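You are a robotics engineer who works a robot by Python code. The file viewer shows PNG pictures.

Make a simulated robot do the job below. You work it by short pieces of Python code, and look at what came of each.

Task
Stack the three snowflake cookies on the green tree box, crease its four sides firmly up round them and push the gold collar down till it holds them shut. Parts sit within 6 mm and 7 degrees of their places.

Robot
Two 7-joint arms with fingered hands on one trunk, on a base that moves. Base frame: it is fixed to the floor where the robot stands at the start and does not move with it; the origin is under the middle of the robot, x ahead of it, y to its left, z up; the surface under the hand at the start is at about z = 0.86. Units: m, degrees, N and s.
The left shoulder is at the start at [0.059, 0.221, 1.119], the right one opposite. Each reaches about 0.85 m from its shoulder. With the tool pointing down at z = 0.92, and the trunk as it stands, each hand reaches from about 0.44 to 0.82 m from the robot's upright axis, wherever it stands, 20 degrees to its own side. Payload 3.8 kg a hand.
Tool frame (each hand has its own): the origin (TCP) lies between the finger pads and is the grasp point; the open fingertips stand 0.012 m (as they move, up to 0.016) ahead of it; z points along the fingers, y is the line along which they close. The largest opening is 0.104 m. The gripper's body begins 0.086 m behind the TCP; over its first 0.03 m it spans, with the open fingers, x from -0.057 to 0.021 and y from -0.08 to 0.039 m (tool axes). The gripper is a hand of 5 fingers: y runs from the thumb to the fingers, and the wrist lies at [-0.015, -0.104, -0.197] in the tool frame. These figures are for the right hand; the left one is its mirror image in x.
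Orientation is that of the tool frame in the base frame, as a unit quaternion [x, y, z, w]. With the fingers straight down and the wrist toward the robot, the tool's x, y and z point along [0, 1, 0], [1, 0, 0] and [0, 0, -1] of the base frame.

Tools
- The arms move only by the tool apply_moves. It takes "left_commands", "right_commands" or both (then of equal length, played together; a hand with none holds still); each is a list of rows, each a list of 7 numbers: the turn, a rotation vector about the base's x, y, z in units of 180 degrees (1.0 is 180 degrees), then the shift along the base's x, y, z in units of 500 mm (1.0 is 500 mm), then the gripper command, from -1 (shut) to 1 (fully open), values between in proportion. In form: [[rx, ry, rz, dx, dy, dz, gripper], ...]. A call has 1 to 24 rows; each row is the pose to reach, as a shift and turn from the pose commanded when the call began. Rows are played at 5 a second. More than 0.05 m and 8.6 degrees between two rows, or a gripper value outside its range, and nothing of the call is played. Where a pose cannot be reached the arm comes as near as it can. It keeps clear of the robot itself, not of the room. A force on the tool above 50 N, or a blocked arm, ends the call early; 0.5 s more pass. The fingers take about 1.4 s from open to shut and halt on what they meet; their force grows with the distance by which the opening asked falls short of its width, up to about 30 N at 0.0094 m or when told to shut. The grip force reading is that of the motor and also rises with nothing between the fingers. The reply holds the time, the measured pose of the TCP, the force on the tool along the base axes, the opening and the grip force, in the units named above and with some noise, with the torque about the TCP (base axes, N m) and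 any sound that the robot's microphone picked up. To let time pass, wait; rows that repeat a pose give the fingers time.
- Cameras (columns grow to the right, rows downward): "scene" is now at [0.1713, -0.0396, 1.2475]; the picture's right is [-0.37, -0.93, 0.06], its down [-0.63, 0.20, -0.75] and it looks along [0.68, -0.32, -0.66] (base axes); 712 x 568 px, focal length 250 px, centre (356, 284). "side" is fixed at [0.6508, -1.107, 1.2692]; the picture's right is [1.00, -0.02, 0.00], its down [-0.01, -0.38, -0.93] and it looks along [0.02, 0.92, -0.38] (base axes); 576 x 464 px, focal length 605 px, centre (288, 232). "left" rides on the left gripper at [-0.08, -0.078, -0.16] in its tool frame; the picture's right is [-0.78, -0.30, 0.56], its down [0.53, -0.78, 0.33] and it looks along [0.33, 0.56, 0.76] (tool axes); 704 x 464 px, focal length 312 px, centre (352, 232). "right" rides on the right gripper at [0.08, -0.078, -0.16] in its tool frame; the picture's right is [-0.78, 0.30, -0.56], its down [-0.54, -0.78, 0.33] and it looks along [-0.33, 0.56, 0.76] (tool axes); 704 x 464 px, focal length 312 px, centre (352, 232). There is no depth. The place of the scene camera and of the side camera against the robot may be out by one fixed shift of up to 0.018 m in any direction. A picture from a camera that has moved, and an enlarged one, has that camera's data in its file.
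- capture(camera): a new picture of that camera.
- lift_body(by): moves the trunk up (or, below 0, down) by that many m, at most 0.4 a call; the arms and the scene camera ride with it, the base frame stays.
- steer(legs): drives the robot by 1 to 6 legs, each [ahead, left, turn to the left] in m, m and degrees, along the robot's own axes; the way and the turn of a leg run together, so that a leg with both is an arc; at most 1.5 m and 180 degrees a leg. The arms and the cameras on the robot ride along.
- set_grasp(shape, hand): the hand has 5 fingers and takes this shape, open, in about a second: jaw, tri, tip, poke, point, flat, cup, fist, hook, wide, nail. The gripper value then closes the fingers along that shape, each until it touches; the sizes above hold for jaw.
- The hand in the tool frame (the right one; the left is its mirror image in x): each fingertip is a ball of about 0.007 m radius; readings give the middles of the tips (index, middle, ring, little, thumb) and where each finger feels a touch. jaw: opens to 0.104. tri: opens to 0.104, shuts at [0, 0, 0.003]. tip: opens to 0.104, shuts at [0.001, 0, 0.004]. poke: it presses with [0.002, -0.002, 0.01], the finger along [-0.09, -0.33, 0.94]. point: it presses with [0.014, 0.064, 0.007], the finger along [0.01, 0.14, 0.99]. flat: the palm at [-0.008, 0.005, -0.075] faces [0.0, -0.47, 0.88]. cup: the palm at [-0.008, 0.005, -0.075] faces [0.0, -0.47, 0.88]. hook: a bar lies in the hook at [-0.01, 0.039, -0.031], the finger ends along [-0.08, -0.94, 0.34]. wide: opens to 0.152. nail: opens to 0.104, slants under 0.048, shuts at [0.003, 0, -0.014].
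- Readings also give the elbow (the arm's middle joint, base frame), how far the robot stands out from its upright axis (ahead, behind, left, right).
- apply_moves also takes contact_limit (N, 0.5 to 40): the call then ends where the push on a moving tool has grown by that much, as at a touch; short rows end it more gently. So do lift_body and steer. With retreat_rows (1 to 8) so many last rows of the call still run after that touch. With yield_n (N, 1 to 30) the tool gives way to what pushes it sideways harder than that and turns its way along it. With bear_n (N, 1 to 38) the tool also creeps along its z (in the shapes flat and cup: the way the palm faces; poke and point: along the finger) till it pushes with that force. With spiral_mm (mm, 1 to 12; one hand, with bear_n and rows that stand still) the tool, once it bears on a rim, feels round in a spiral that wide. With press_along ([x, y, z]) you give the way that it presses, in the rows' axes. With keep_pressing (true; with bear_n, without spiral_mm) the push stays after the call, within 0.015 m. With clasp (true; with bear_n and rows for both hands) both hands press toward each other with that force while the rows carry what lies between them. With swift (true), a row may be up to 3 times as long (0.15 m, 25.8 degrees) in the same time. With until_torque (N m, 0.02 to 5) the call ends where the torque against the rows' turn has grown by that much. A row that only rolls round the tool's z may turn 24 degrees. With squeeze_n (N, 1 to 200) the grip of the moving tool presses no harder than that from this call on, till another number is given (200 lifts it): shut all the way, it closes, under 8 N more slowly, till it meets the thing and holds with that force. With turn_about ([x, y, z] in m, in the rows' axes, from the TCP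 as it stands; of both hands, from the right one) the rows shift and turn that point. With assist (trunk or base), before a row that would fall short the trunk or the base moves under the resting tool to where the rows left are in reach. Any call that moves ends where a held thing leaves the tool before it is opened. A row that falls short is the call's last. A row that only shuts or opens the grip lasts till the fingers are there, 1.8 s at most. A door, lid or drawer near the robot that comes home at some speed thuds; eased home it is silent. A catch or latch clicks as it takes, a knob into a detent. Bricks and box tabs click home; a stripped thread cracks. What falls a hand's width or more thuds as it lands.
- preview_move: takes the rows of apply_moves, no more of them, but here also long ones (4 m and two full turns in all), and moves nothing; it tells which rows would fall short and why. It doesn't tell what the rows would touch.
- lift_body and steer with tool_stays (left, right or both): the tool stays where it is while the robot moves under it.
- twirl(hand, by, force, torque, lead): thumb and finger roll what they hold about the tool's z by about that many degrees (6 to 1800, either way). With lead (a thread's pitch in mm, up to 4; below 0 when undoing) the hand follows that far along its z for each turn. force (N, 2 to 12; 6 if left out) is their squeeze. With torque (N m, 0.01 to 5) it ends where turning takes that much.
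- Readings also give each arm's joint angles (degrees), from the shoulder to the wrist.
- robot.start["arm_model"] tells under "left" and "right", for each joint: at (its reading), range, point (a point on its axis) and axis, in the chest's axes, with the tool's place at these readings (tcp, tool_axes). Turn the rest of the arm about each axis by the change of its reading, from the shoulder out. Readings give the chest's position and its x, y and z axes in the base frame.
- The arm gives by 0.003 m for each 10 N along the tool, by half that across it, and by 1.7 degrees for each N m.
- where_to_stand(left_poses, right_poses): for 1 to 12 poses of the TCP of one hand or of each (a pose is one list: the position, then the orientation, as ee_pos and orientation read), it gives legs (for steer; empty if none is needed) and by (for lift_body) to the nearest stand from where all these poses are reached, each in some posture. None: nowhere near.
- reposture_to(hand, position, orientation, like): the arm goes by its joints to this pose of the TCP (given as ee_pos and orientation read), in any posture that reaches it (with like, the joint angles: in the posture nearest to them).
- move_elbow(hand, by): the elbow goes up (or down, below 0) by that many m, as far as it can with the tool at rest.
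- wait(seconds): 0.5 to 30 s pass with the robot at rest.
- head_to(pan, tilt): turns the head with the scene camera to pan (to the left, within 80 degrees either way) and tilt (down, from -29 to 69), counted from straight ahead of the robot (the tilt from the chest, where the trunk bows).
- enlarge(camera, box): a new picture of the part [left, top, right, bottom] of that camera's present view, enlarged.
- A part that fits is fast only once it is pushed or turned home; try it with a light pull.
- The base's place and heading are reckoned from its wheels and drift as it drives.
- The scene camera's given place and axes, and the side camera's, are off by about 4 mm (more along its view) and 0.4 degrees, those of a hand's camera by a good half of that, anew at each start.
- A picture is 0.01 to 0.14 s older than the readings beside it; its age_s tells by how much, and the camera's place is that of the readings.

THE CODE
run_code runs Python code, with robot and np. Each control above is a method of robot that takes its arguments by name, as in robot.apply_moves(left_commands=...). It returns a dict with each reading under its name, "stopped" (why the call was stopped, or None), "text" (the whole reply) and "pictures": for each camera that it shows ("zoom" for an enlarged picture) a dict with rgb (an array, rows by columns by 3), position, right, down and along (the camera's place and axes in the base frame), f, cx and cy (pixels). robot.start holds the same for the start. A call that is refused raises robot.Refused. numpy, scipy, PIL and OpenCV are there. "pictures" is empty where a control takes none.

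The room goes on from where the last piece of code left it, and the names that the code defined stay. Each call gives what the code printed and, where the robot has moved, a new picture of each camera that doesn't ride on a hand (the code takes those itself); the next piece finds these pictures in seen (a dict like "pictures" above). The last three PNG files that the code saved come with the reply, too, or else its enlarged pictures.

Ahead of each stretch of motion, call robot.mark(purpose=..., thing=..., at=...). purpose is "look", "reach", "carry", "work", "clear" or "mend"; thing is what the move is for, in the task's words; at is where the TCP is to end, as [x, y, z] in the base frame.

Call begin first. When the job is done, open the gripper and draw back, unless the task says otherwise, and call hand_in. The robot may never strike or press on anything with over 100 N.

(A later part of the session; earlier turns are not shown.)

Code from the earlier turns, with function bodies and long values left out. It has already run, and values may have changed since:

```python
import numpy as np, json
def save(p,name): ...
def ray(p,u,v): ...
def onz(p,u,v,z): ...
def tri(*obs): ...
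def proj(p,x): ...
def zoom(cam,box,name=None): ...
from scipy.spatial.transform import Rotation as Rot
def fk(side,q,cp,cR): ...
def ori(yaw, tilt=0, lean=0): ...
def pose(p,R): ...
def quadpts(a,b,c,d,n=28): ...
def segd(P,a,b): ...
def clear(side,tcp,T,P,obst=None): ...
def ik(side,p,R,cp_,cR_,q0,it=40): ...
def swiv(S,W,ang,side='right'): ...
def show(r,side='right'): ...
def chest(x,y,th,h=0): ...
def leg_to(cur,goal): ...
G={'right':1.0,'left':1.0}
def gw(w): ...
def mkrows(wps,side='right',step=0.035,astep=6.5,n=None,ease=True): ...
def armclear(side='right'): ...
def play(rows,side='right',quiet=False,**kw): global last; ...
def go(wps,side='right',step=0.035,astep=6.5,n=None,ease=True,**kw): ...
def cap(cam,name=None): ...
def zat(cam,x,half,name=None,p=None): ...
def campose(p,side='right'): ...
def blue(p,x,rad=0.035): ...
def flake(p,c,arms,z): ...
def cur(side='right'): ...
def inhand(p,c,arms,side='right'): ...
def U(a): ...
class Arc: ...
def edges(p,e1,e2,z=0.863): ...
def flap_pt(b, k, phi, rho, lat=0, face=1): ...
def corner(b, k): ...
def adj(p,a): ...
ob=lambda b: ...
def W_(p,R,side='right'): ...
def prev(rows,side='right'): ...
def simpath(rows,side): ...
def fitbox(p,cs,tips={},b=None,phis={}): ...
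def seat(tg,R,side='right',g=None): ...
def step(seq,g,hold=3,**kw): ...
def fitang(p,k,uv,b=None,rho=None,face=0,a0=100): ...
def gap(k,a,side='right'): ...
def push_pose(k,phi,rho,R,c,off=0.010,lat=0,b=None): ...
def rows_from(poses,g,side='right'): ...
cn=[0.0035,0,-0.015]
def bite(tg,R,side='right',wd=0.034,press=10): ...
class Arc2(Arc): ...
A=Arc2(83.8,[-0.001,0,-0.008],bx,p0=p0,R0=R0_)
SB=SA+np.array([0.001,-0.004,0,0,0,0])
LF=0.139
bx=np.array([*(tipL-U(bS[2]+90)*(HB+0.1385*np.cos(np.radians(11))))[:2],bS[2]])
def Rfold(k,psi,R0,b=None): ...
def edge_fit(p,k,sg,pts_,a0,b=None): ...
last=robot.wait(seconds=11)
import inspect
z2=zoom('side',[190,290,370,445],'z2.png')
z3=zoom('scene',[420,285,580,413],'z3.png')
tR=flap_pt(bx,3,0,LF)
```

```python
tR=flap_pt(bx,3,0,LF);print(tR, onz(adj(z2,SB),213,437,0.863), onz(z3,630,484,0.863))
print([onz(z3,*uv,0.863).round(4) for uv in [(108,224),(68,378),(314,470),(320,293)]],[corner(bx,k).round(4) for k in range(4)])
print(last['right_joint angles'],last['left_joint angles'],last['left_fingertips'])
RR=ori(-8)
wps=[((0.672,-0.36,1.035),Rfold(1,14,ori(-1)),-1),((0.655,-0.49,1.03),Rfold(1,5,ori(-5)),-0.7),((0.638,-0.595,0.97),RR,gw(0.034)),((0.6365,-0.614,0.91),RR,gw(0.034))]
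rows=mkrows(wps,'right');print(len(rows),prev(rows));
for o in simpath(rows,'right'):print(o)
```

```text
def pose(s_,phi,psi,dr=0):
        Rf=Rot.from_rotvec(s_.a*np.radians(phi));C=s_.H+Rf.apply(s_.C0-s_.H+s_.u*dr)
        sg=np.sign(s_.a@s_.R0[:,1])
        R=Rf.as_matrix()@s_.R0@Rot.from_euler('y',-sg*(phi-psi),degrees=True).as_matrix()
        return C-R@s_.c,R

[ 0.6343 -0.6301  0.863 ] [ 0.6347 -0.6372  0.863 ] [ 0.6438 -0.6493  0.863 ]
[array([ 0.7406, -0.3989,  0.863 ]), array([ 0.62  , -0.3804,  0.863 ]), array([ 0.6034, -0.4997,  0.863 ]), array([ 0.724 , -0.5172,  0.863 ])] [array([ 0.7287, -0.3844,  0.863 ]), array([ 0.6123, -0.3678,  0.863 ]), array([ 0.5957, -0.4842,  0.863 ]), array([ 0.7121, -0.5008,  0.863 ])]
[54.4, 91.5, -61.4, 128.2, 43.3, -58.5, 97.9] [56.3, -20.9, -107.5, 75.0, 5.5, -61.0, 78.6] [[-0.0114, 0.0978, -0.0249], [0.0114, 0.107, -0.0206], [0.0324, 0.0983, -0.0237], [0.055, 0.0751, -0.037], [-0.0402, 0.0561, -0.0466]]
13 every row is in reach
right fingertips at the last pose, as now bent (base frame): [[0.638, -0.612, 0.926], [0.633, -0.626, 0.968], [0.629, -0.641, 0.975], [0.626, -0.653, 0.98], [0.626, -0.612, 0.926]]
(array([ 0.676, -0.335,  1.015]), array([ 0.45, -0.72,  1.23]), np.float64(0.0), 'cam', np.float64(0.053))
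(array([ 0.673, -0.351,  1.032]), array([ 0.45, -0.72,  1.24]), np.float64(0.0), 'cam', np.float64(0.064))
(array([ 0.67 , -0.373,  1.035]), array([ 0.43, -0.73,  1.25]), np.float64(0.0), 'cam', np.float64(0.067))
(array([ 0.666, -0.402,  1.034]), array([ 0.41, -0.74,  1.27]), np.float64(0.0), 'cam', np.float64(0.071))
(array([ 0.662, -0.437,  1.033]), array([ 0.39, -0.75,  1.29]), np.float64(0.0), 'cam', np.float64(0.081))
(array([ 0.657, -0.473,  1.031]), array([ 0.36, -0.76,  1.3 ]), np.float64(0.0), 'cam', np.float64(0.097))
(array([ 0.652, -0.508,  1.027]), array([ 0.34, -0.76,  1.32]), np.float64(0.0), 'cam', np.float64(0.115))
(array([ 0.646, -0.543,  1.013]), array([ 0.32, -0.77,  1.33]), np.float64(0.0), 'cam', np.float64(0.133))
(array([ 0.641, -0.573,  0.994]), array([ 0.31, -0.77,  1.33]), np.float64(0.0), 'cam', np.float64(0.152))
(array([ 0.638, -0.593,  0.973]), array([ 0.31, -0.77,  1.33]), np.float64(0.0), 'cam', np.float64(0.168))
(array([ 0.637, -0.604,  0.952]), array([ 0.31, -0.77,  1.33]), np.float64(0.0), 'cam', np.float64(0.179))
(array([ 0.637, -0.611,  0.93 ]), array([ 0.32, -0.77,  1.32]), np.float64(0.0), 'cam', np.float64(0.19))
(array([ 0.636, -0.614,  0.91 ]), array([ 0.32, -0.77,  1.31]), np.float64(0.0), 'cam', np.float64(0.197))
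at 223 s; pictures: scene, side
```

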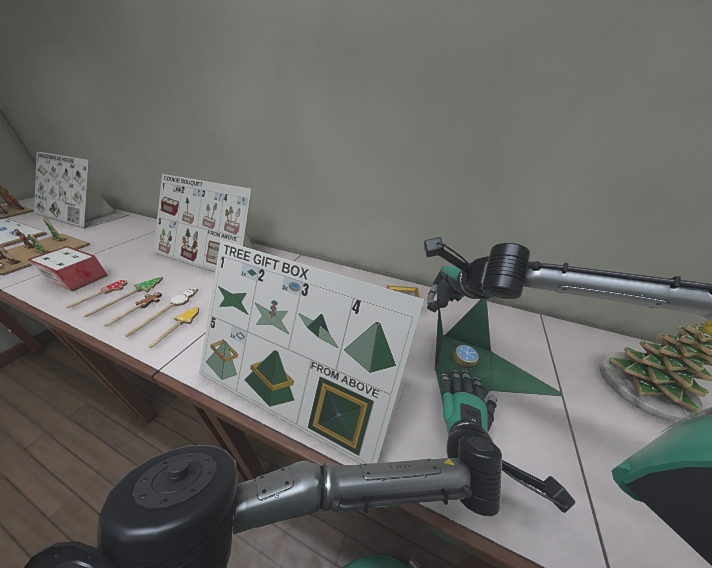

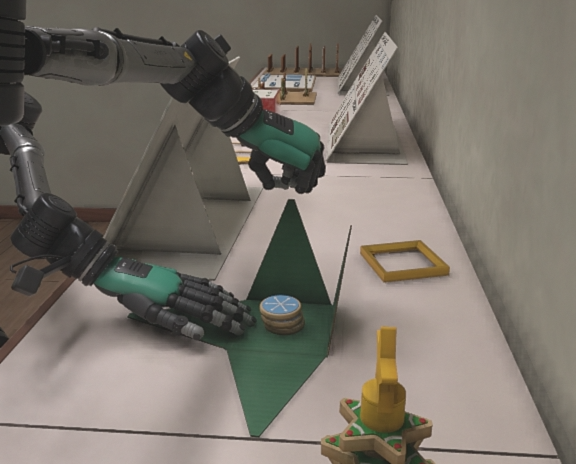

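```python
robot.mark(purpose='reach',thing='right side of the tree box',at=[0.6365,-0.614,0.852])
wps[-1]=((0.6365,-0.614,0.895),RR,gw(0.034))
r=go(wps,'right',squeeze_n=13)
print(r['right_fingertips'],r['left_contact_force'])
pr=cap('right','right.png')
z=zat('right',tR,70,'z1.png',pr)
```

```text
stopped None; t 226.6; right_ee_pos [0.6358, -0.6165, 0.8923]; right_orientation [0.755, 0.656, 0.0, -0.001]; right_contact_force [-0.5, 0.2, -0.8]; right_wrist_torque [-0.01, 0.02, -0.02]; right_gripper_width 0.0336; right_gripper_force 0.1; right_joint angles [58.2, 123.5, -95.9, 128.0, 31.4, -37.7, 91.5]; right_elbow [0.3308, -0.7701, 1.3004]; 
  extra {'left_still pressing with': 12, 'left_touch': [None, [0.0105, 0.105, -0.0146], None, None, None], "right joints allow a turn about the tool's z of": [110.0, -360.0]} clear {'up': 0.272, 'fore': 0.258, 'hand': 0.26, 'cam': 0.202, 'elbow': 0.451}
[[0.0018, 0.0241, -0.0136], [-0.0081, -0.0039, -0.0479], [-0.0245, -0.0073, -0.0565], [-0.0372, -0.0088, -0.0618], [0.002, -0.026, -0.0156]] [-0.8, -1.4, 10.2]
at 227 s; pictures: scene, side, right.png, z1.png
```

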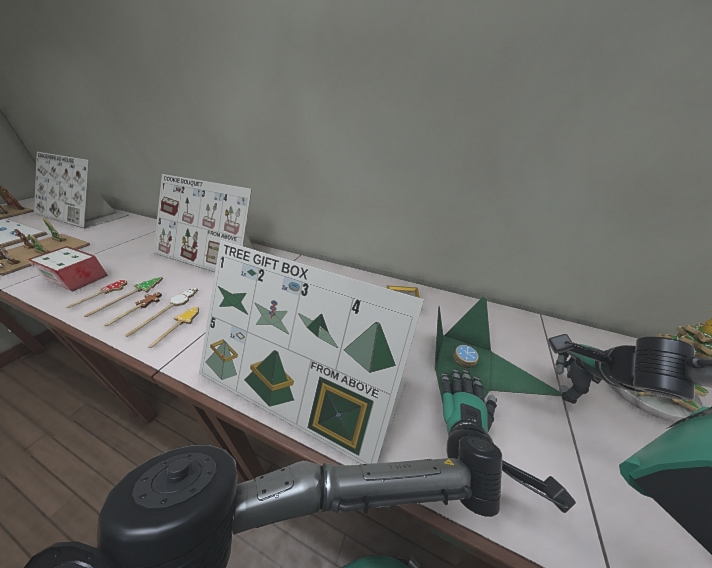

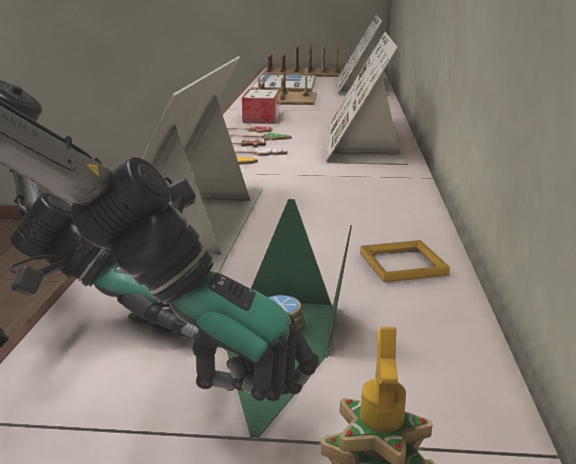

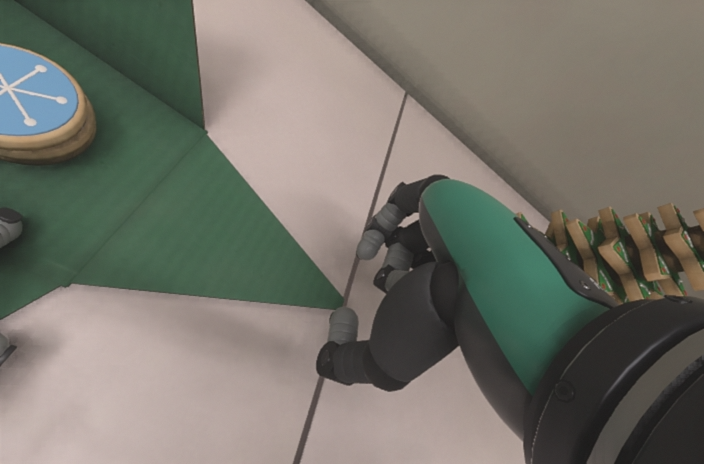

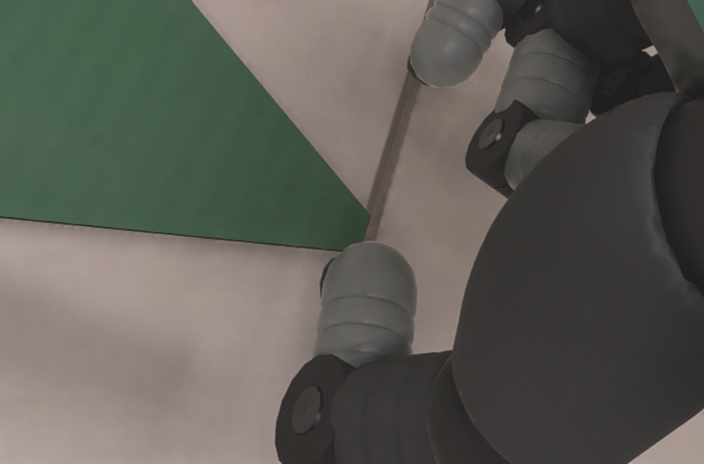

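```python
ap,an,ha=edges(z,[(192,0),(370,215)],[(0,217),(335,249)]);print(ap,an,ha)
print(edges(pr,[(207,131),(343,299)],[(72,284),(334,308)]))
print(onz(pr,206,131,0.863),onz(pr,70,285,0.863),corner(bx,3),corner(bx,2),onz(z,370,215,0.863))
print(cur('right')[0])
ps=cap('scene'); print(fitang(ps,1,(439,305),b=bx+[0.010,-0.015,0]),fitang(ps,0,(483,297),b=bx+[0.010,-0.015,0]))
```

```text
[ 0.6336 -0.6437  0.863 ] -97.60277729220462 21.25124109990362
(array([ 0.6338, -0.641 ,  0.863 ]), np.float64(-97.8240148958239), np.float64(21.76752480384433))
[ 0.7113 -0.5035  0.863 ] [ 0.5956 -0.4893  0.863 ] [ 0.7121 -0.5008  0.863 ] [ 0.5957 -0.4842  0.863 ] [ 0.6393 -0.6334  0.863 ]
[ 0.6337 -0.6161  0.8932]
(np.float64(76.3), array([-0.3,  2.8])) (np.float64(77.1), array([ 1.1, -0.1]))
at 227 s; pictures: none, as the robot has not moved
```

```python
bx=np.array([0.6614,-0.4372,-7.7])
RR=ori(-7.7)
tg=ap+0.0275*U(82.3)-RR@np.array([0.003,-0.0005,0]);print(tg)
r=bite(tg,RR,'right',press=10)
z=zat('right',tR,70,'z1.png')
```

```text
[ 0.6374 -0.6195  0.863 ]
stopped stopped in row 18 (right hand): the force on the tool changed by as much as was asked; the commanded pose now lies on the row's line, as far along as the tool got; t 230.8; right_ee_pos [0.641, -0.6201, 0.8542]; right_orientation [0.752, 0.659, 0.0, 0.0]; right_contact_force [0.0, -0.1, 1.5]; right_wrist_torque [-0.04, 0.02, -0.01]; right_gripper_width 0.0339; right_gripper_force 0.0; right_joint angles [60.3, 117.6, -102.7, 122.7, 23.0, -36.2, 97.8]; right_elbow [0.3551, -0.773, 1.284]; 
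  extra {'left_still pressing with': 12, 'left_touch': [None, [0.0109, 0.1049, -0.0144], None, None, None], 'right_touch': [[0.0052, 0.0194, -0.0056], None, None, None, None], "right joints allow a turn about the tool's z of": [120.0, -360.0], 'stopped in row 18 (right hand)': "the force on the tool changed by as much as was asked; the commanded pose now lies on the row's line, as far along as the tool got"} clear {'up': 0.273, 'fore': 0.268, 'hand': 0.27, 'cam': 0.216, 'elbow': 0.436}
0.0202 7.6 [-0.1, -0.5, 8.0]
stopped None; t 234.3; right_ee_pos [0.6381, -0.6206, 0.8531]; right_orientation [0.753, 0.657, 0.002, 0.0]; right_contact_force [-2.0, -1.6, 4.9]; right_wrist_torque [0.08, 0.03, 0.04]; right_gripper_width 0.0162; right_gripper_force 12.8; right_joint angles [60.5, 117.7, -103.1, 122.7, 22.4, -36.1, 98.4]; right_elbow [0.3538, -0.7724, 1.2822]; 
  extra {'left_mean force': [0.33, -1.23, 11.58], 'left_still pressing with': 12, 'left_touch': [None, [0.0107, 0.105, -0.0145], None, None, None], 'right_mean force': [-1.15, -0.96, 5.98], 'right_touch': [[0.0051, 0.0107, -0.0081], None, None, None, [0.0078, -0.0125, -0.0081]], "right joints allow a turn about the tool's z of": [120.0, -360.0]} clear {'up': 0.273, 'fore': 0.27, 'hand': 0.272, 'cam': 0.218, 'elbow': 0.437}
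[[0.0033, 0.0152, -0.0124], [-0.0072, -0.0039, -0.0576], [-0.0251, -0.0037, -0.0643], [-0.0365, -0.0059, -0.0698], [0.0025, -0.0177, -0.0154]]
at 234 s; pictures: scene, side, z1.png
```

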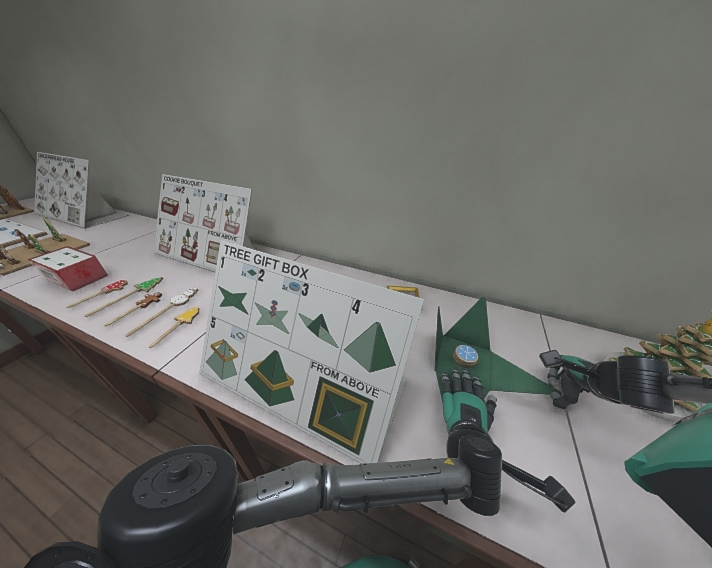

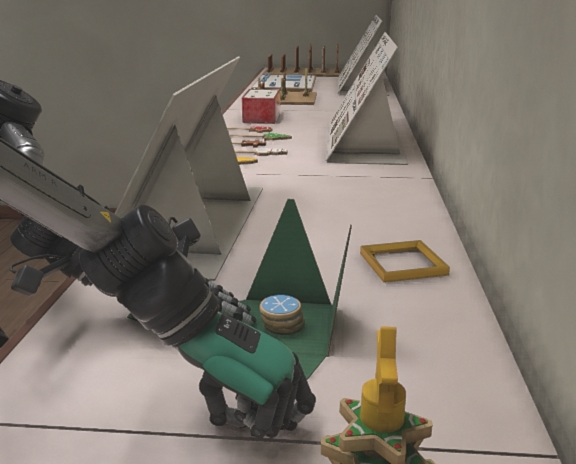

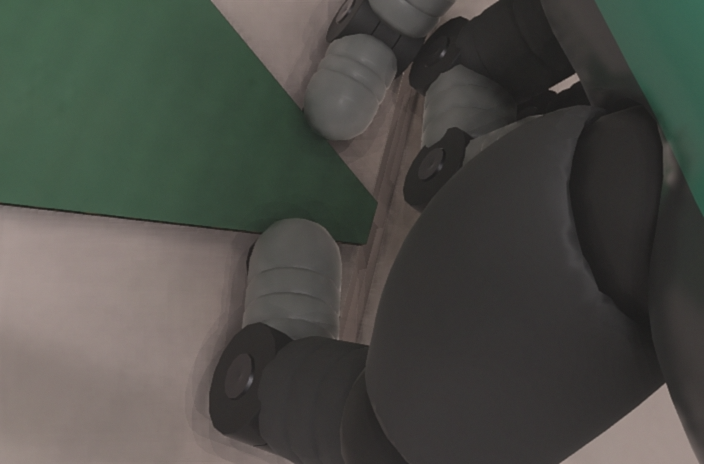

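```python
p0,R0_=cur('right')
A=Arc2(-97.7,[0.004,0,-0.008],bx[:2],'right',p0-np.array([0,0,0.0015]),R0_)
robot.mark(purpose='work',thing='right side of the tree box',at=[float(v) for v in A.pose(28,28)[0]])
seq=[(a,a) for a in [1,2.5,4.5,7,10,13,16,19,22,25,27,28]]
r=step(seq,gw(0.008),hold=3)
print(r['right_fingertips'],r['right_touch'] if 'right_touch' in r else None)
z=zat('right',flap_pt(bx,3,28,LF),90,'z1.png')
```

```text
(28, 28) None [0.6389, -0.6109, 0.9117] F [-0.11, -2.38, 1.03] L [-1.38, -0.22, 11.9] 0.0155 10.9 [[0.0044, 0.01, -0.0079], None, None, None, [0.0073, -0.0124, -0.0076]]
[[0.0031, 0.0134, -0.0136], [-0.0077, -0.0021, -0.059], [-0.0248, -0.0043, -0.0667], [-0.0369, -0.0048, -0.0712], [0.0019, -0.0185, -0.0141]] [[0.0044, 0.01, -0.0079], None, None, None, [0.0073, -0.0124, -0.0076]]
at 238 s; pictures: scene, side, z1.png
```

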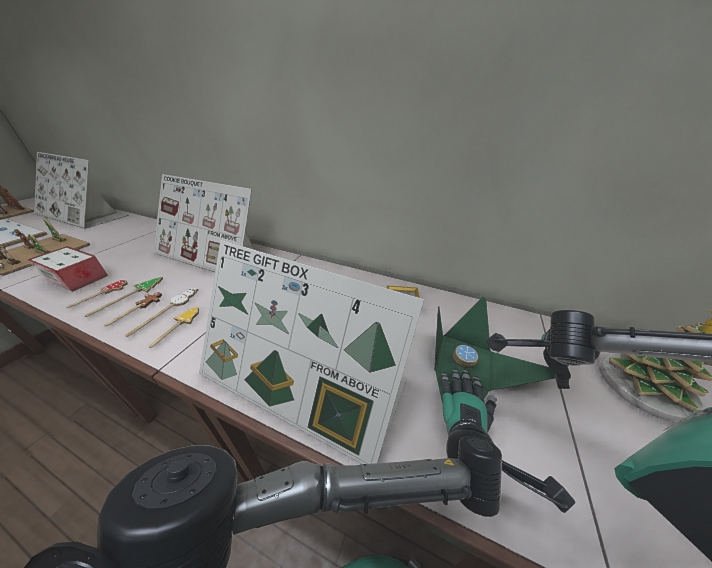

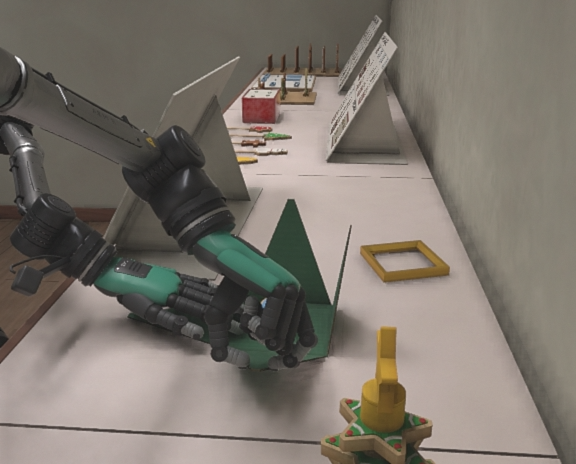

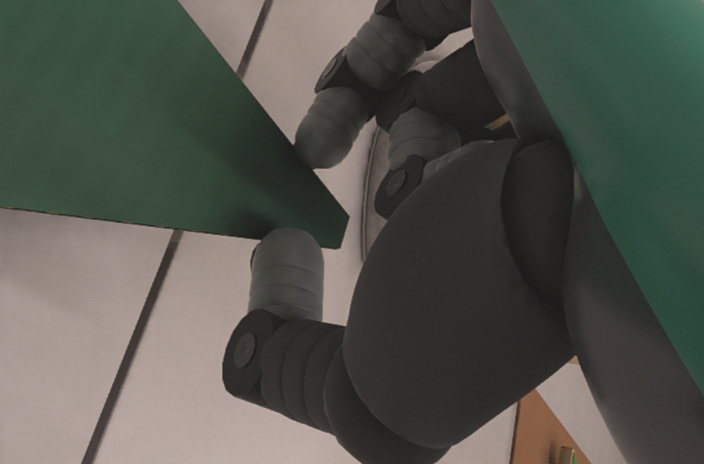

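```python
under=flap_pt(bx,3,0,0.1235,0,0)-RR@np.array([0.0035,0,0]);under[2]=0.8585
robot.mark(purpose='work',thing='right side of the tree box',at=[float(v) for v in under])
ps_=[(A.pose(26,24),gw(0.008)),(A.pose(22.5,18),gw(0.008)),(A.pose(19,12),gw(0.008)),(A.pose(16.5,7),gw(0.02)),(A.pose(15.5,4),gw(0.036)),(A.pose(15,2),gw(0.042))]
pe=A.pose(15,0)[0]
for f in (0.15,0.45,0.75,0.93,1): ps_.append(((pe+(under-pe)*f,RR),gw(0.042)))
rows=[[*(Rot.from_matrix(R@A.lastR.T).as_rotvec()/np.pi),*((p-A.lastp)/.5),g] for (p,R),g in ps_]
r=play(rows,'right')
print(r['right_fingertips'])
z=zat('right',flap_pt(bx,3,12,LF),90,'z1.png')
zs_=zat('side',flap_pt(bx,3,12,LF),50,'z2.png')
```

```text
stopped None; t 240.4; right_ee_pos [0.6369, -0.6221, 0.8564]; right_orientation [0.753, 0.658, 0.001, -0.002]; right_contact_force [0.2, -1.1, 0.8]; right_wrist_torque [0.03, 0.03, 0.03]; right_gripper_width 0.0427; right_gripper_force 0.0; right_joint angles [60.4, 118.8, -102.7, 123.5, 23.4, -36.0, 97.3]; right_elbow [0.3511, -0.7727, 1.2852]; 
  extra {'left_still pressing with': 12, 'left_touch': [None, [0.0114, 0.1056, -0.0151], None, None, None], "right joints allow a turn about the tool's z of": [120.0, -360.0]} clear {'up': 0.272, 'fore': 0.269, 'hand': 0.271, 'cam': 0.217, 'elbow': 0.439}
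[[0.0013, 0.0276, -0.0143], [-0.0077, -0.0047, -0.0484], [-0.0242, -0.0072, -0.0544], [-0.0359, -0.0083, -0.0622], [0.0007, -0.0284, -0.0153]]
at 240 s; pictures: scene, side, z1.png, z2.png
```

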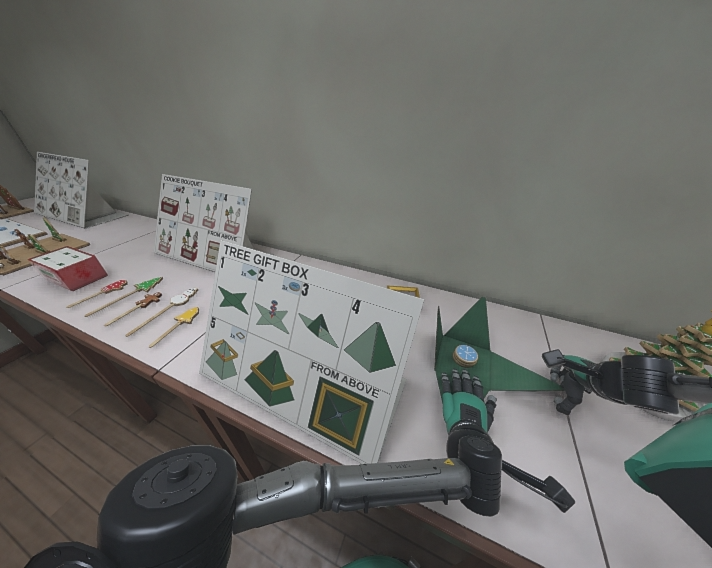

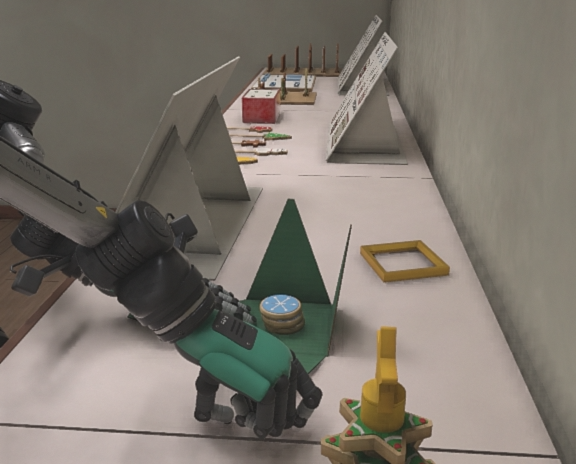

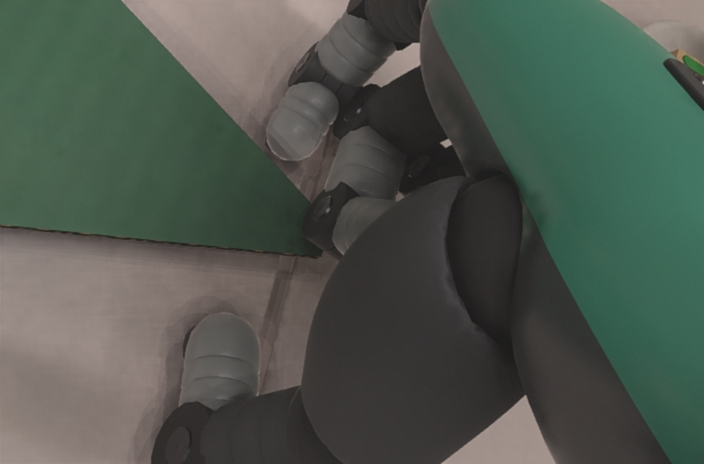

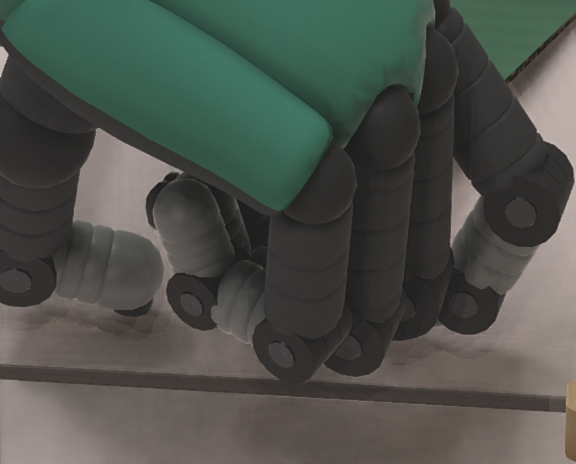

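```python
for sg in(1,-1):
    print(sg,edge_fit(z,3,sg,[(122,0),(305,198)],12),edge_fit(z,3,sg,[(0,225),(315,256)],12))
p,R=cur('right');print(p)
for a in (8,10,12,14,16): print(a,proj(z,flap_pt(bx,3,a,LF,-0.0045)).round(0),proj(z,flap_pt(bx,3,a,LF,0.0045)).round(0),(R.T@(flap_pt(bx,3,a,LF)-p)).round(4))
pr=cap('right','right.png')
```

```text
1 (np.float64(8.6), array([-2.4,  1.4])) (np.float64(-14.7), array([ 147. , -104.6]))
-1 (np.float64(38.7), array([-117.6,   95.2])) (np.float64(11.0), array([-2.1,  1.3]))
[ 0.6359 -0.6209  0.858 ]
8 [326. 265.] [336. 229.] [-0.0108  0.0006 -0.0244]
10 [337. 260.] [347. 223.] [-0.01    0.0006 -0.0291]
12 [349. 253.] [358. 216.] [-0.009   0.0005 -0.0339]
14 [360. 247.] [369. 209.] [-0.0079  0.0005 -0.0386]
16 [371. 239.] [380. 200.] [-0.0066  0.0005 -0.0433]
at 240 s; pictures: right.png
```

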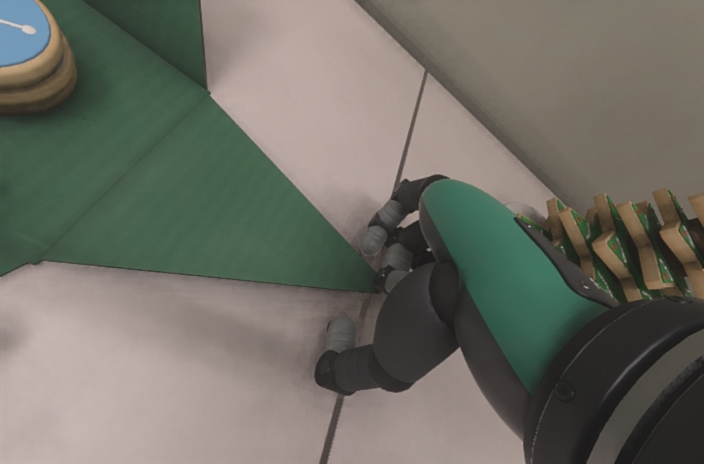

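```python
def inbox(x,b=None):
    b=bx if b is None else b
    d=np.array(x)-[b[0],b[1],0.862];return np.array([d@U(b[2]),d@U(b[2]+90),d[2]])
pl_,Rl_=cur('left')
for t in last['left_fingertips']: print(inbox(pl_+Rl_@np.array(t)).round(4))
def flapdist(x,k,phi):
    ro=np.linspace(0,LF,70);best=9
    for s in np.linspace(-1,1,21):
        P=np.array([flap_pt(bx,k,phi,r_,s*(0.0578-0.385*r_),0) for r_ in ro]);best=min(best,np.linalg.norm(P-x,axis=1).min())
    return round(best,4)
for t in last['left_fingertips']: print([flapdist(pl_+Rl_@np.array(t),3,a) for a in (110,125,136)])
def Rpush(phi):
    psi=np.interp(phi,[10,45,80,136],[0,6,2,-6]);yw=np.interp(phi,[10,60,136],[-7.7,-7.7,14])
    return Rfold(3,psi,ori(yw))
phs=[11,15,21,28,36,45,54,63,72,81,90,99,107,114,120,125,129,132,134]
poses=[push_pose(3,a,0.1245,Rpush(a),cn) for a in phs]
rows=rows_from(poses,-1);print(prev(rows))
for a,o in zip(phs,simpath(rows,'right')):print(a,o)
```

```text
[-0.0486 -0.0248  0.0079]
[-0.0408 -0.0028  0.0056]
[-0.0498  0.019   0.0072]
[-0.0766  0.0403  0.0144]
[-0.093  -0.0558  0.0182]
[np.float64(0.0293), np.float64(0.0233), np.float64(0.0181)]
[np.float64(0.0508), np.float64(0.0427), np.float64(0.0349)]
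[np.float64(0.0708), np.float64(0.0606), np.float64(0.051)]
[np.float64(0.0948), np.float64(0.0843), np.float64(0.0749)]
[np.float64(0.0395), np.float64(0.0397), np.float64(0.0398)]
every row is in reach
right fingertips at the last pose, as now bent (base frame): [[0.692, -0.412, 0.958], [0.663, -0.432, 0.99], [0.664, -0.449, 0.995], [0.666, -0.461, 1.001], [0.637, -0.425, 0.957]]
11 (array([ 0.636, -0.622,  0.861]), array([ 0.35, -0.77,  1.29]), np.float64(0.0), 'cam', np.float64(0.216))
15 (array([ 0.637, -0.621,  0.87 ]), array([ 0.34, -0.77,  1.29]), np.float64(0.0), 'cam', np.float64(0.212))
21 (array([ 0.637, -0.618,  0.882]), array([ 0.34, -0.77,  1.3 ]), np.float64(0.0), 'cam', np.float64(0.204))
28 (array([ 0.638, -0.613,  0.897]), array([ 0.34, -0.77,  1.3 ]), np.float64(0.0), 'cam', np.float64(0.194))
36 (array([ 0.639, -0.606,  0.912]), array([ 0.34, -0.77,  1.31]), np.float64(0.0), 'cam', np.float64(0.18))
45 (array([ 0.64 , -0.595,  0.928]), array([ 0.34, -0.77,  1.31]), np.float64(0.0), 'cam', np.float64(0.164))
54 (array([ 0.642, -0.581,  0.942]), array([ 0.34, -0.77,  1.31]), np.float64(0.0), 'cam', np.float64(0.15))
63 (array([ 0.644, -0.565,  0.954]), array([ 0.34, -0.77,  1.31]), np.float64(0.0), 'cam', np.float64(0.136))
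72 (array([ 0.647, -0.547,  0.963]), array([ 0.35, -0.77,  1.3 ]), np.float64(0.0), 'cam', np.float64(0.123))
81 (array([ 0.649, -0.529,  0.969]), array([ 0.35, -0.77,  1.3 ]), np.float64(0.0), 'cam', np.float64(0.11))
90 (array([ 0.652, -0.509,  0.972]), array([ 0.36, -0.76,  1.3 ]), np.float64(0.0), 'cam', np.float64(0.098))
99 (array([ 0.655, -0.489,  0.971]), array([ 0.37, -0.76,  1.29]), np.float64(0.0), 'cam', np.float64(0.086))
107 (array([ 0.658, -0.472,  0.969]), array([ 0.38, -0.76,  1.28]), np.float64(0.0), 'cam', np.float64(0.076))
114 (array([ 0.66 , -0.457,  0.965]), array([ 0.39, -0.75,  1.28]), np.float64(0.0), 'cam', np.float64(0.068))
120 (array([ 0.661, -0.445,  0.96 ]), array([ 0.4 , -0.75,  1.27]), np.float64(0.0), 'cam', np.float64(0.061))
125 (array([ 0.663, -0.435,  0.955]), array([ 0.4 , -0.75,  1.27]), np.float64(0.0), 'cam', np.float64(0.057))
129 (array([ 0.664, -0.428,  0.95 ]), array([ 0.41, -0.75,  1.26]), np.float64(0.0), 'cam', np.float64(0.055))
132 (array([ 0.665, -0.422,  0.946]), array([ 0.41, -0.74,  1.26]), np.float64(0.0), 'cam', np.float64(0.054))
134 (array([ 0.665, -0.419,  0.943]), array([ 0.41, -0.74,  1.26]), np.float64(0.0), 'cam', np.float64(0.053))
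at 240 s; pictures: scene, side
```

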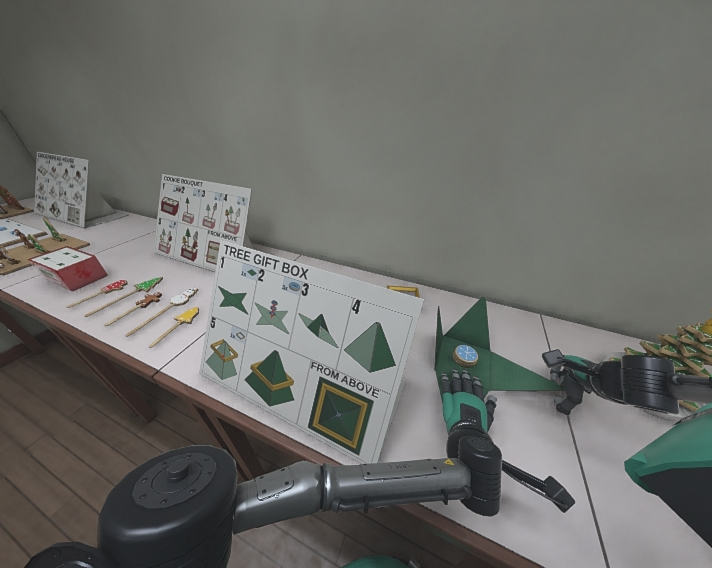

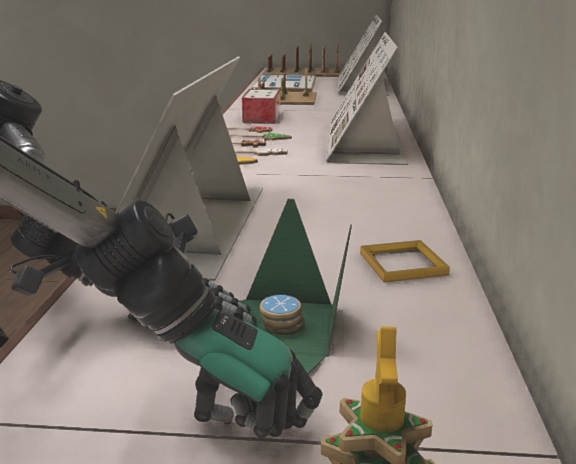

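```python
pf,_=push_pose(3,134,0.1245,Rpush(134),cn)
robot.mark(purpose='work',thing='right side of the tree box',at=[float(v) for v in pf])
d=U(-97.7)*0.0015
r=play([[0,0,0,*(d/.5),-1]],'right',squeeze_n=8)
print(r['right_fingertips'])
z=zat('right',flap_pt(bx,3,12,LF),90,'z1.png')
```

```text
stopped None; t 241.1; right_ee_pos [0.6356, -0.6218, 0.8587]; right_orientation [0.753, 0.658, 0.001, -0.002]; right_contact_force [0.0, -0.4, 0.1]; right_wrist_torque [0.01, -0.01, 0.01]; right_gripper_width 0.0315; right_gripper_force 0.0; right_joint angles [60.3, 119.1, -102.8, 123.7, 23.4, -35.8, 97.3]; right_elbow [0.3474, -0.7698, 1.2851]; 
  extra {'left_still pressing with': 12, 'left_touch': [None, [0.0111, 0.1047, -0.0146], None, None, None], "right joints allow a turn about the tool's z of": [120.0, -360.0]} clear {'up': 0.272, 'fore': 0.27, 'hand': 0.272, 'cam': 0.217, 'elbow': 0.44}
[[0.0022, 0.0199, -0.0131], [-0.0077, -0.0047, -0.0484], [-0.0242, -0.0072, -0.0544], [-0.0359, -0.0083, -0.0622], [0.0022, -0.024, -0.0154]]
at 242 s; pictures: scene, side, z1.png
```

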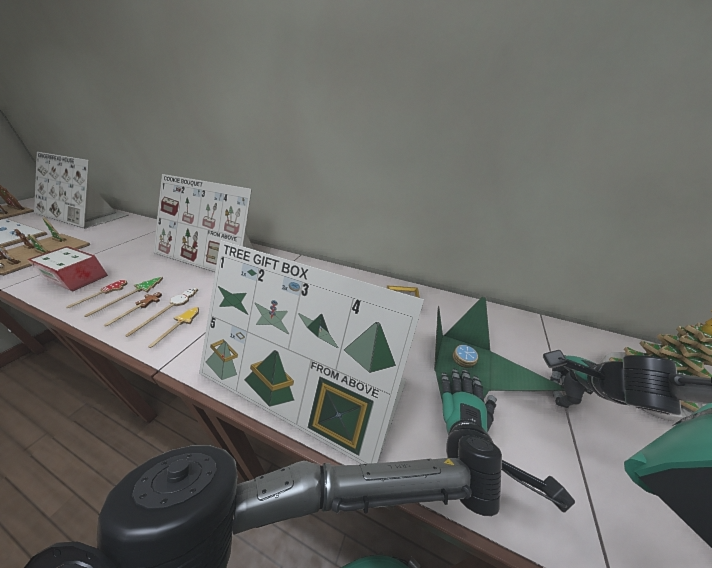

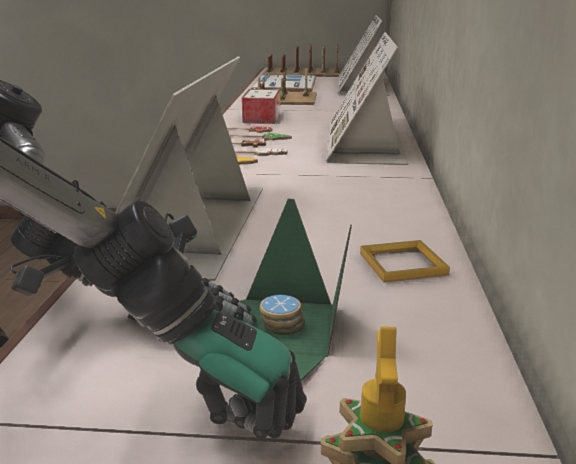

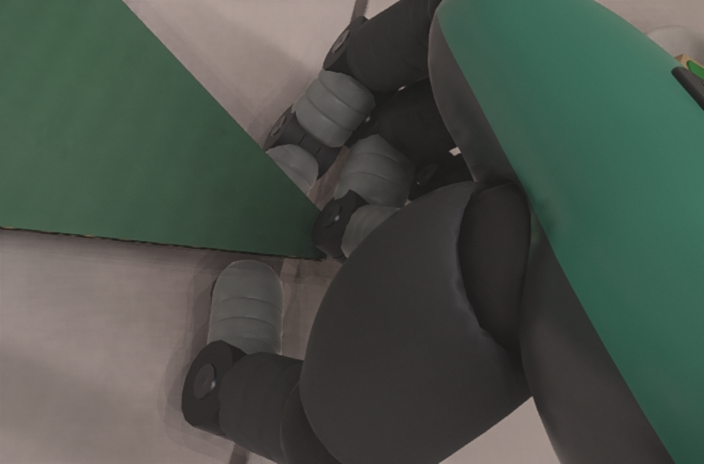

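```python
r=play([[0,0,0,0,0,0,-1]],'right',squeeze_n=8)
print(r['right_fingertips'])
z=zat('right',flap_pt(bx,3,12,LF),90,'z1.png')
```

```text
stopped None; t 242.8; right_ee_pos [0.6357, -0.6223, 0.8585]; right_orientation [0.753, 0.658, 0.0, -0.002]; right_contact_force [-0.7, -1.0, 0.7]; right_wrist_torque [0.02, -0.02, 0.02]; right_gripper_width 0.0001; right_gripper_force 8.0; right_joint angles [60.3, 119.1, -102.7, 123.6, 23.4, -35.8, 97.2]; right_elbow [0.3474, -0.7698, 1.2851]; 
  extra {'left_mean force': [-0.59, -0.55, 12.07], 'left_still pressing with': 12, 'left_touch': [None, [0.0108, 0.1046, -0.0156], None, None, None], 'right_mean force': [0.59, -0.76, 0.12], 'right_touch': [None, [-0.0076, 0.0068, -0.0259], None, None, None], "right joints allow a turn about the tool's z of": [120.0, -360.0]} clear {'up': 0.272, 'fore': 0.271, 'hand': 0.273, 'cam': 0.218, 'elbow': 0.44}
[[0.0057, 0.002, -0.0147], [-0.0079, -0.0046, -0.0527], [-0.0246, -0.0066, -0.0587], [-0.0355, -0.008, -0.0649], [0.003, -0.0096, -0.0168]]
at 243 s; pictures: scene, side, z1.png
```

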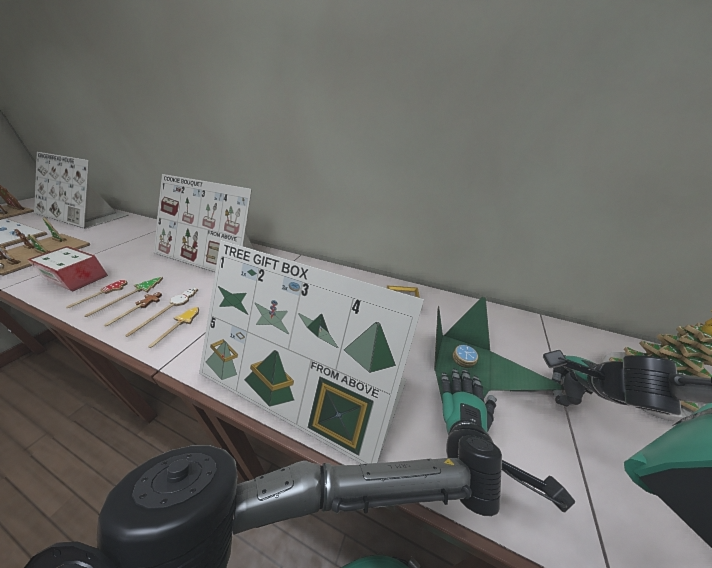

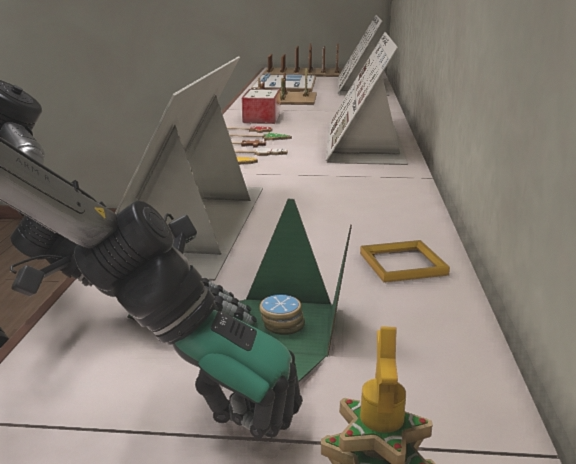

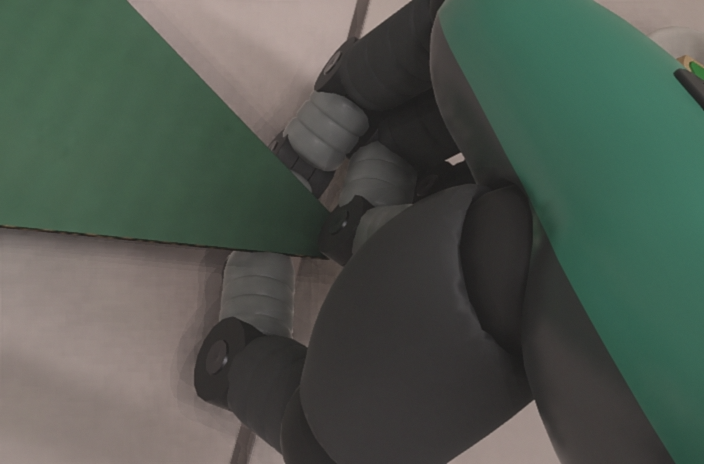

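```python
def Rpush(phi):
    psi=np.interp(phi,[9,20,45,80,136],[0,5,9,3,-6]);yw=np.interp(phi,[10,60,136],[-7.7,-7.7,14])
    return Rfold(3,psi,ori(yw))
cn2=[0.0045,-0.002,-0.0155]
rh=lambda a:np.interp(a,[10,40,70],[0.1285,0.1285,0.1245])
phs=[10.5,13,17,22,28,35,43,51,59,67,75,83,91,99,106,112,117,120]
poses=[push_pose(3,a,rh(a),Rpush(a),cn2,off=0.009) for a in phs]
print(cur('right')[0],poses[0][0])
r=play(rows_from(poses,-1),'right')
z=zat('right',flap_pt(bx,3,120,LF),110,'z1.png')
zs_=zat('side',flap_pt(bx,3,120,0.06),80,'z2.png')
pl=cap('left','left.png')
```

```text
[ 0.6342 -0.6237  0.8584] [ 0.6377 -0.6272  0.8611]
stopped None; t 246.7; right_ee_pos [0.6673, -0.4434, 0.9595]; right_orientation [0.646, 0.763, 0.026, -0.015]; right_contact_force [0.0, 0.4, 0.7]; right_wrist_torque [0.04, 0.0, 0.02]; right_gripper_width 0.0001; right_gripper_force 8.1; right_joint angles [60.2, 107.2, -76.0, 130.3, 47.0, -50.4, 75.5]; right_elbow [0.402, -0.7465, 1.2665]; 
  extra {'left_still pressing with': 12, 'left_touch': [None, [0.0115, 0.1054, -0.0144], None, None, None], "right joints allow a turn about the tool's z of": [110.0, -30.0]} clear {'up': 0.272, 'fore': 0.13, 'hand': 0.132, 'cam': 0.061, 'elbow': 0.399}
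at 247 s; pictures: scene, side, z1.png, z2.png, left.png
```

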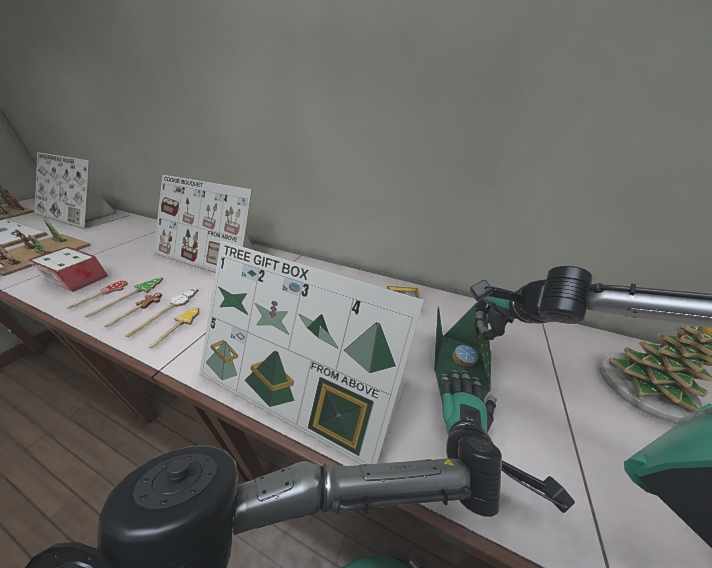

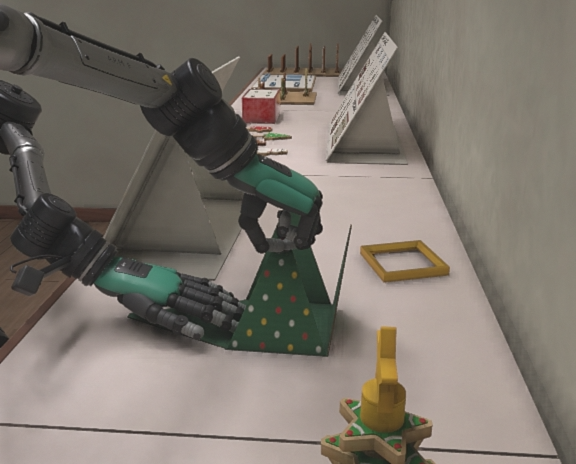

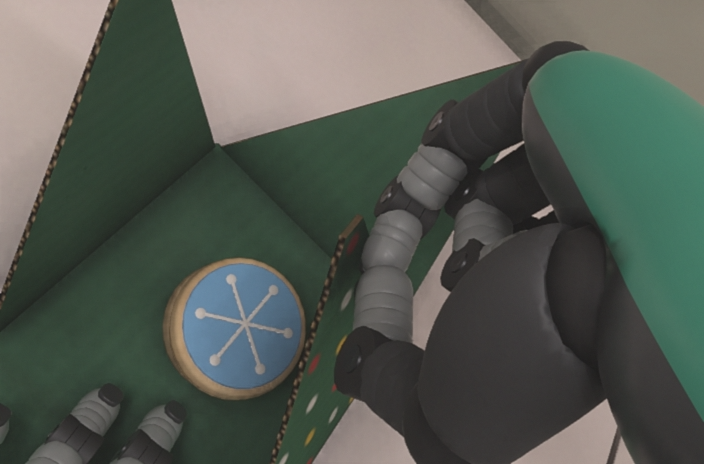

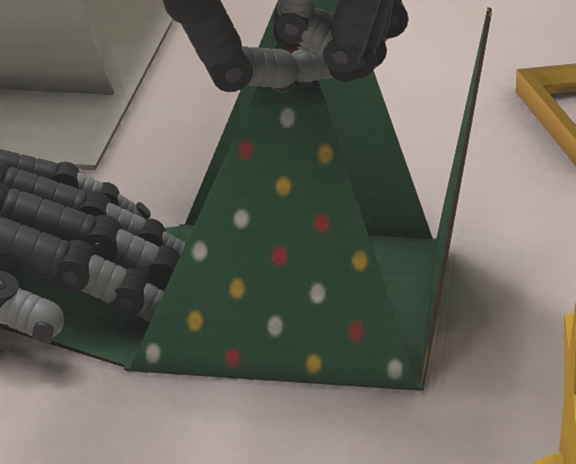

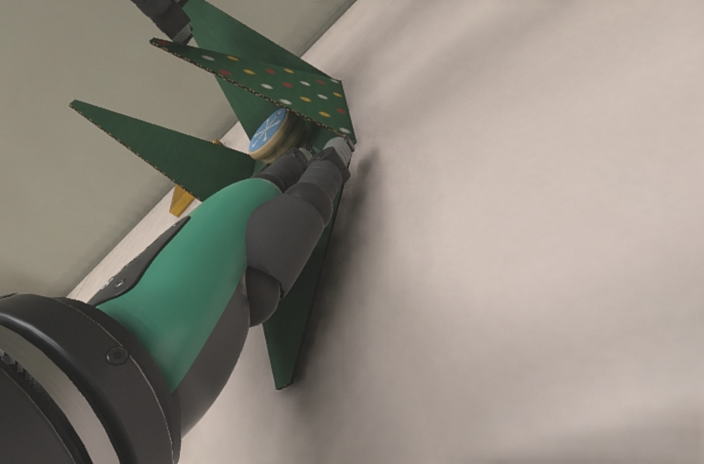

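```python
print('FL',onz(z,217,146,0.863),corner(bx,0))
print('top cookie',inbox(onz(z,245,323,0.8935)), inbox(onz(z,217,146,0.863)))
print('R',fitang(z,3,(350,227),a0=120),fitang(pl,3,(153,41),a0=120),'L',fitang(pl,1,(72,104),a0=80))
print('F',fitang(adj(zs_,SB),0,(489,10),a0=80))
print(onz(pl,342,81,0.861),corner(bx,3),onz(pl,283,388,0.863),flap_pt(bx,2,0,LF))
```

```text
FL [ 0.7281 -0.3845  0.863 ] [ 0.7275 -0.3868  0.863 ]
top cookie [-0.0019  0.0043  0.0315] [0.0591 0.0611 0.001 ]
R (np.float64(121.0), array([-1.4,  2.6])) (np.float64(121.5), array([-4.1,  0.3])) L (np.float64(75.3), array([-4.3, -0.7]))
F (np.float64(81.4), array([-1.1,  6.1]))
[ 0.707  -0.5034  0.861 ] [ 0.7118 -0.5033  0.863 ] [ 0.4648 -0.4101  0.863 ] [ 0.4654 -0.4107  0.863 ]
at 247 s; pictures: none, as the robot has not moved
```

```python
phs=[124,128,131,133.5,135]
poses=[push_pose(3,a,rh(a),Rpush(a),cn2,off=0.009) for a in phs]
r=play(rows_from(poses,-1),'right')
z=zat('right',flap_pt(bx,3,135,LF),110,'z1.png')
pl=cap('left','left.png')
```

```text
stopped None; t 248.1; right_ee_pos [0.6669, -0.4164, 0.9386]; right_orientation [0.615, 0.787, 0.042, -0.028]; right_contact_force [-0.8, -0.9, -0.3]; right_wrist_torque [0.0, 0.02, 0.0]; right_gripper_width 0.0001; right_gripper_force 8.3; right_joint angles [58.9, 102.8, -77.7, 127.9, 43.2, -45.8, 76.4]; right_elbow [0.4211, -0.7399, 1.2538]; 
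  extra {'left_still pressing with': 12, 'left_touch': [None, [0.0111, 0.1048, -0.0147], None, None, None], "right joints allow a turn about the tool's z of": [120.0, -20.0]} clear {'up': 0.273, 'fore': 0.12, 'hand': 0.121, 'cam': 0.054, 'elbow': 0.383}
at 248 s; pictures: scene, side, z1.png, left.png
```

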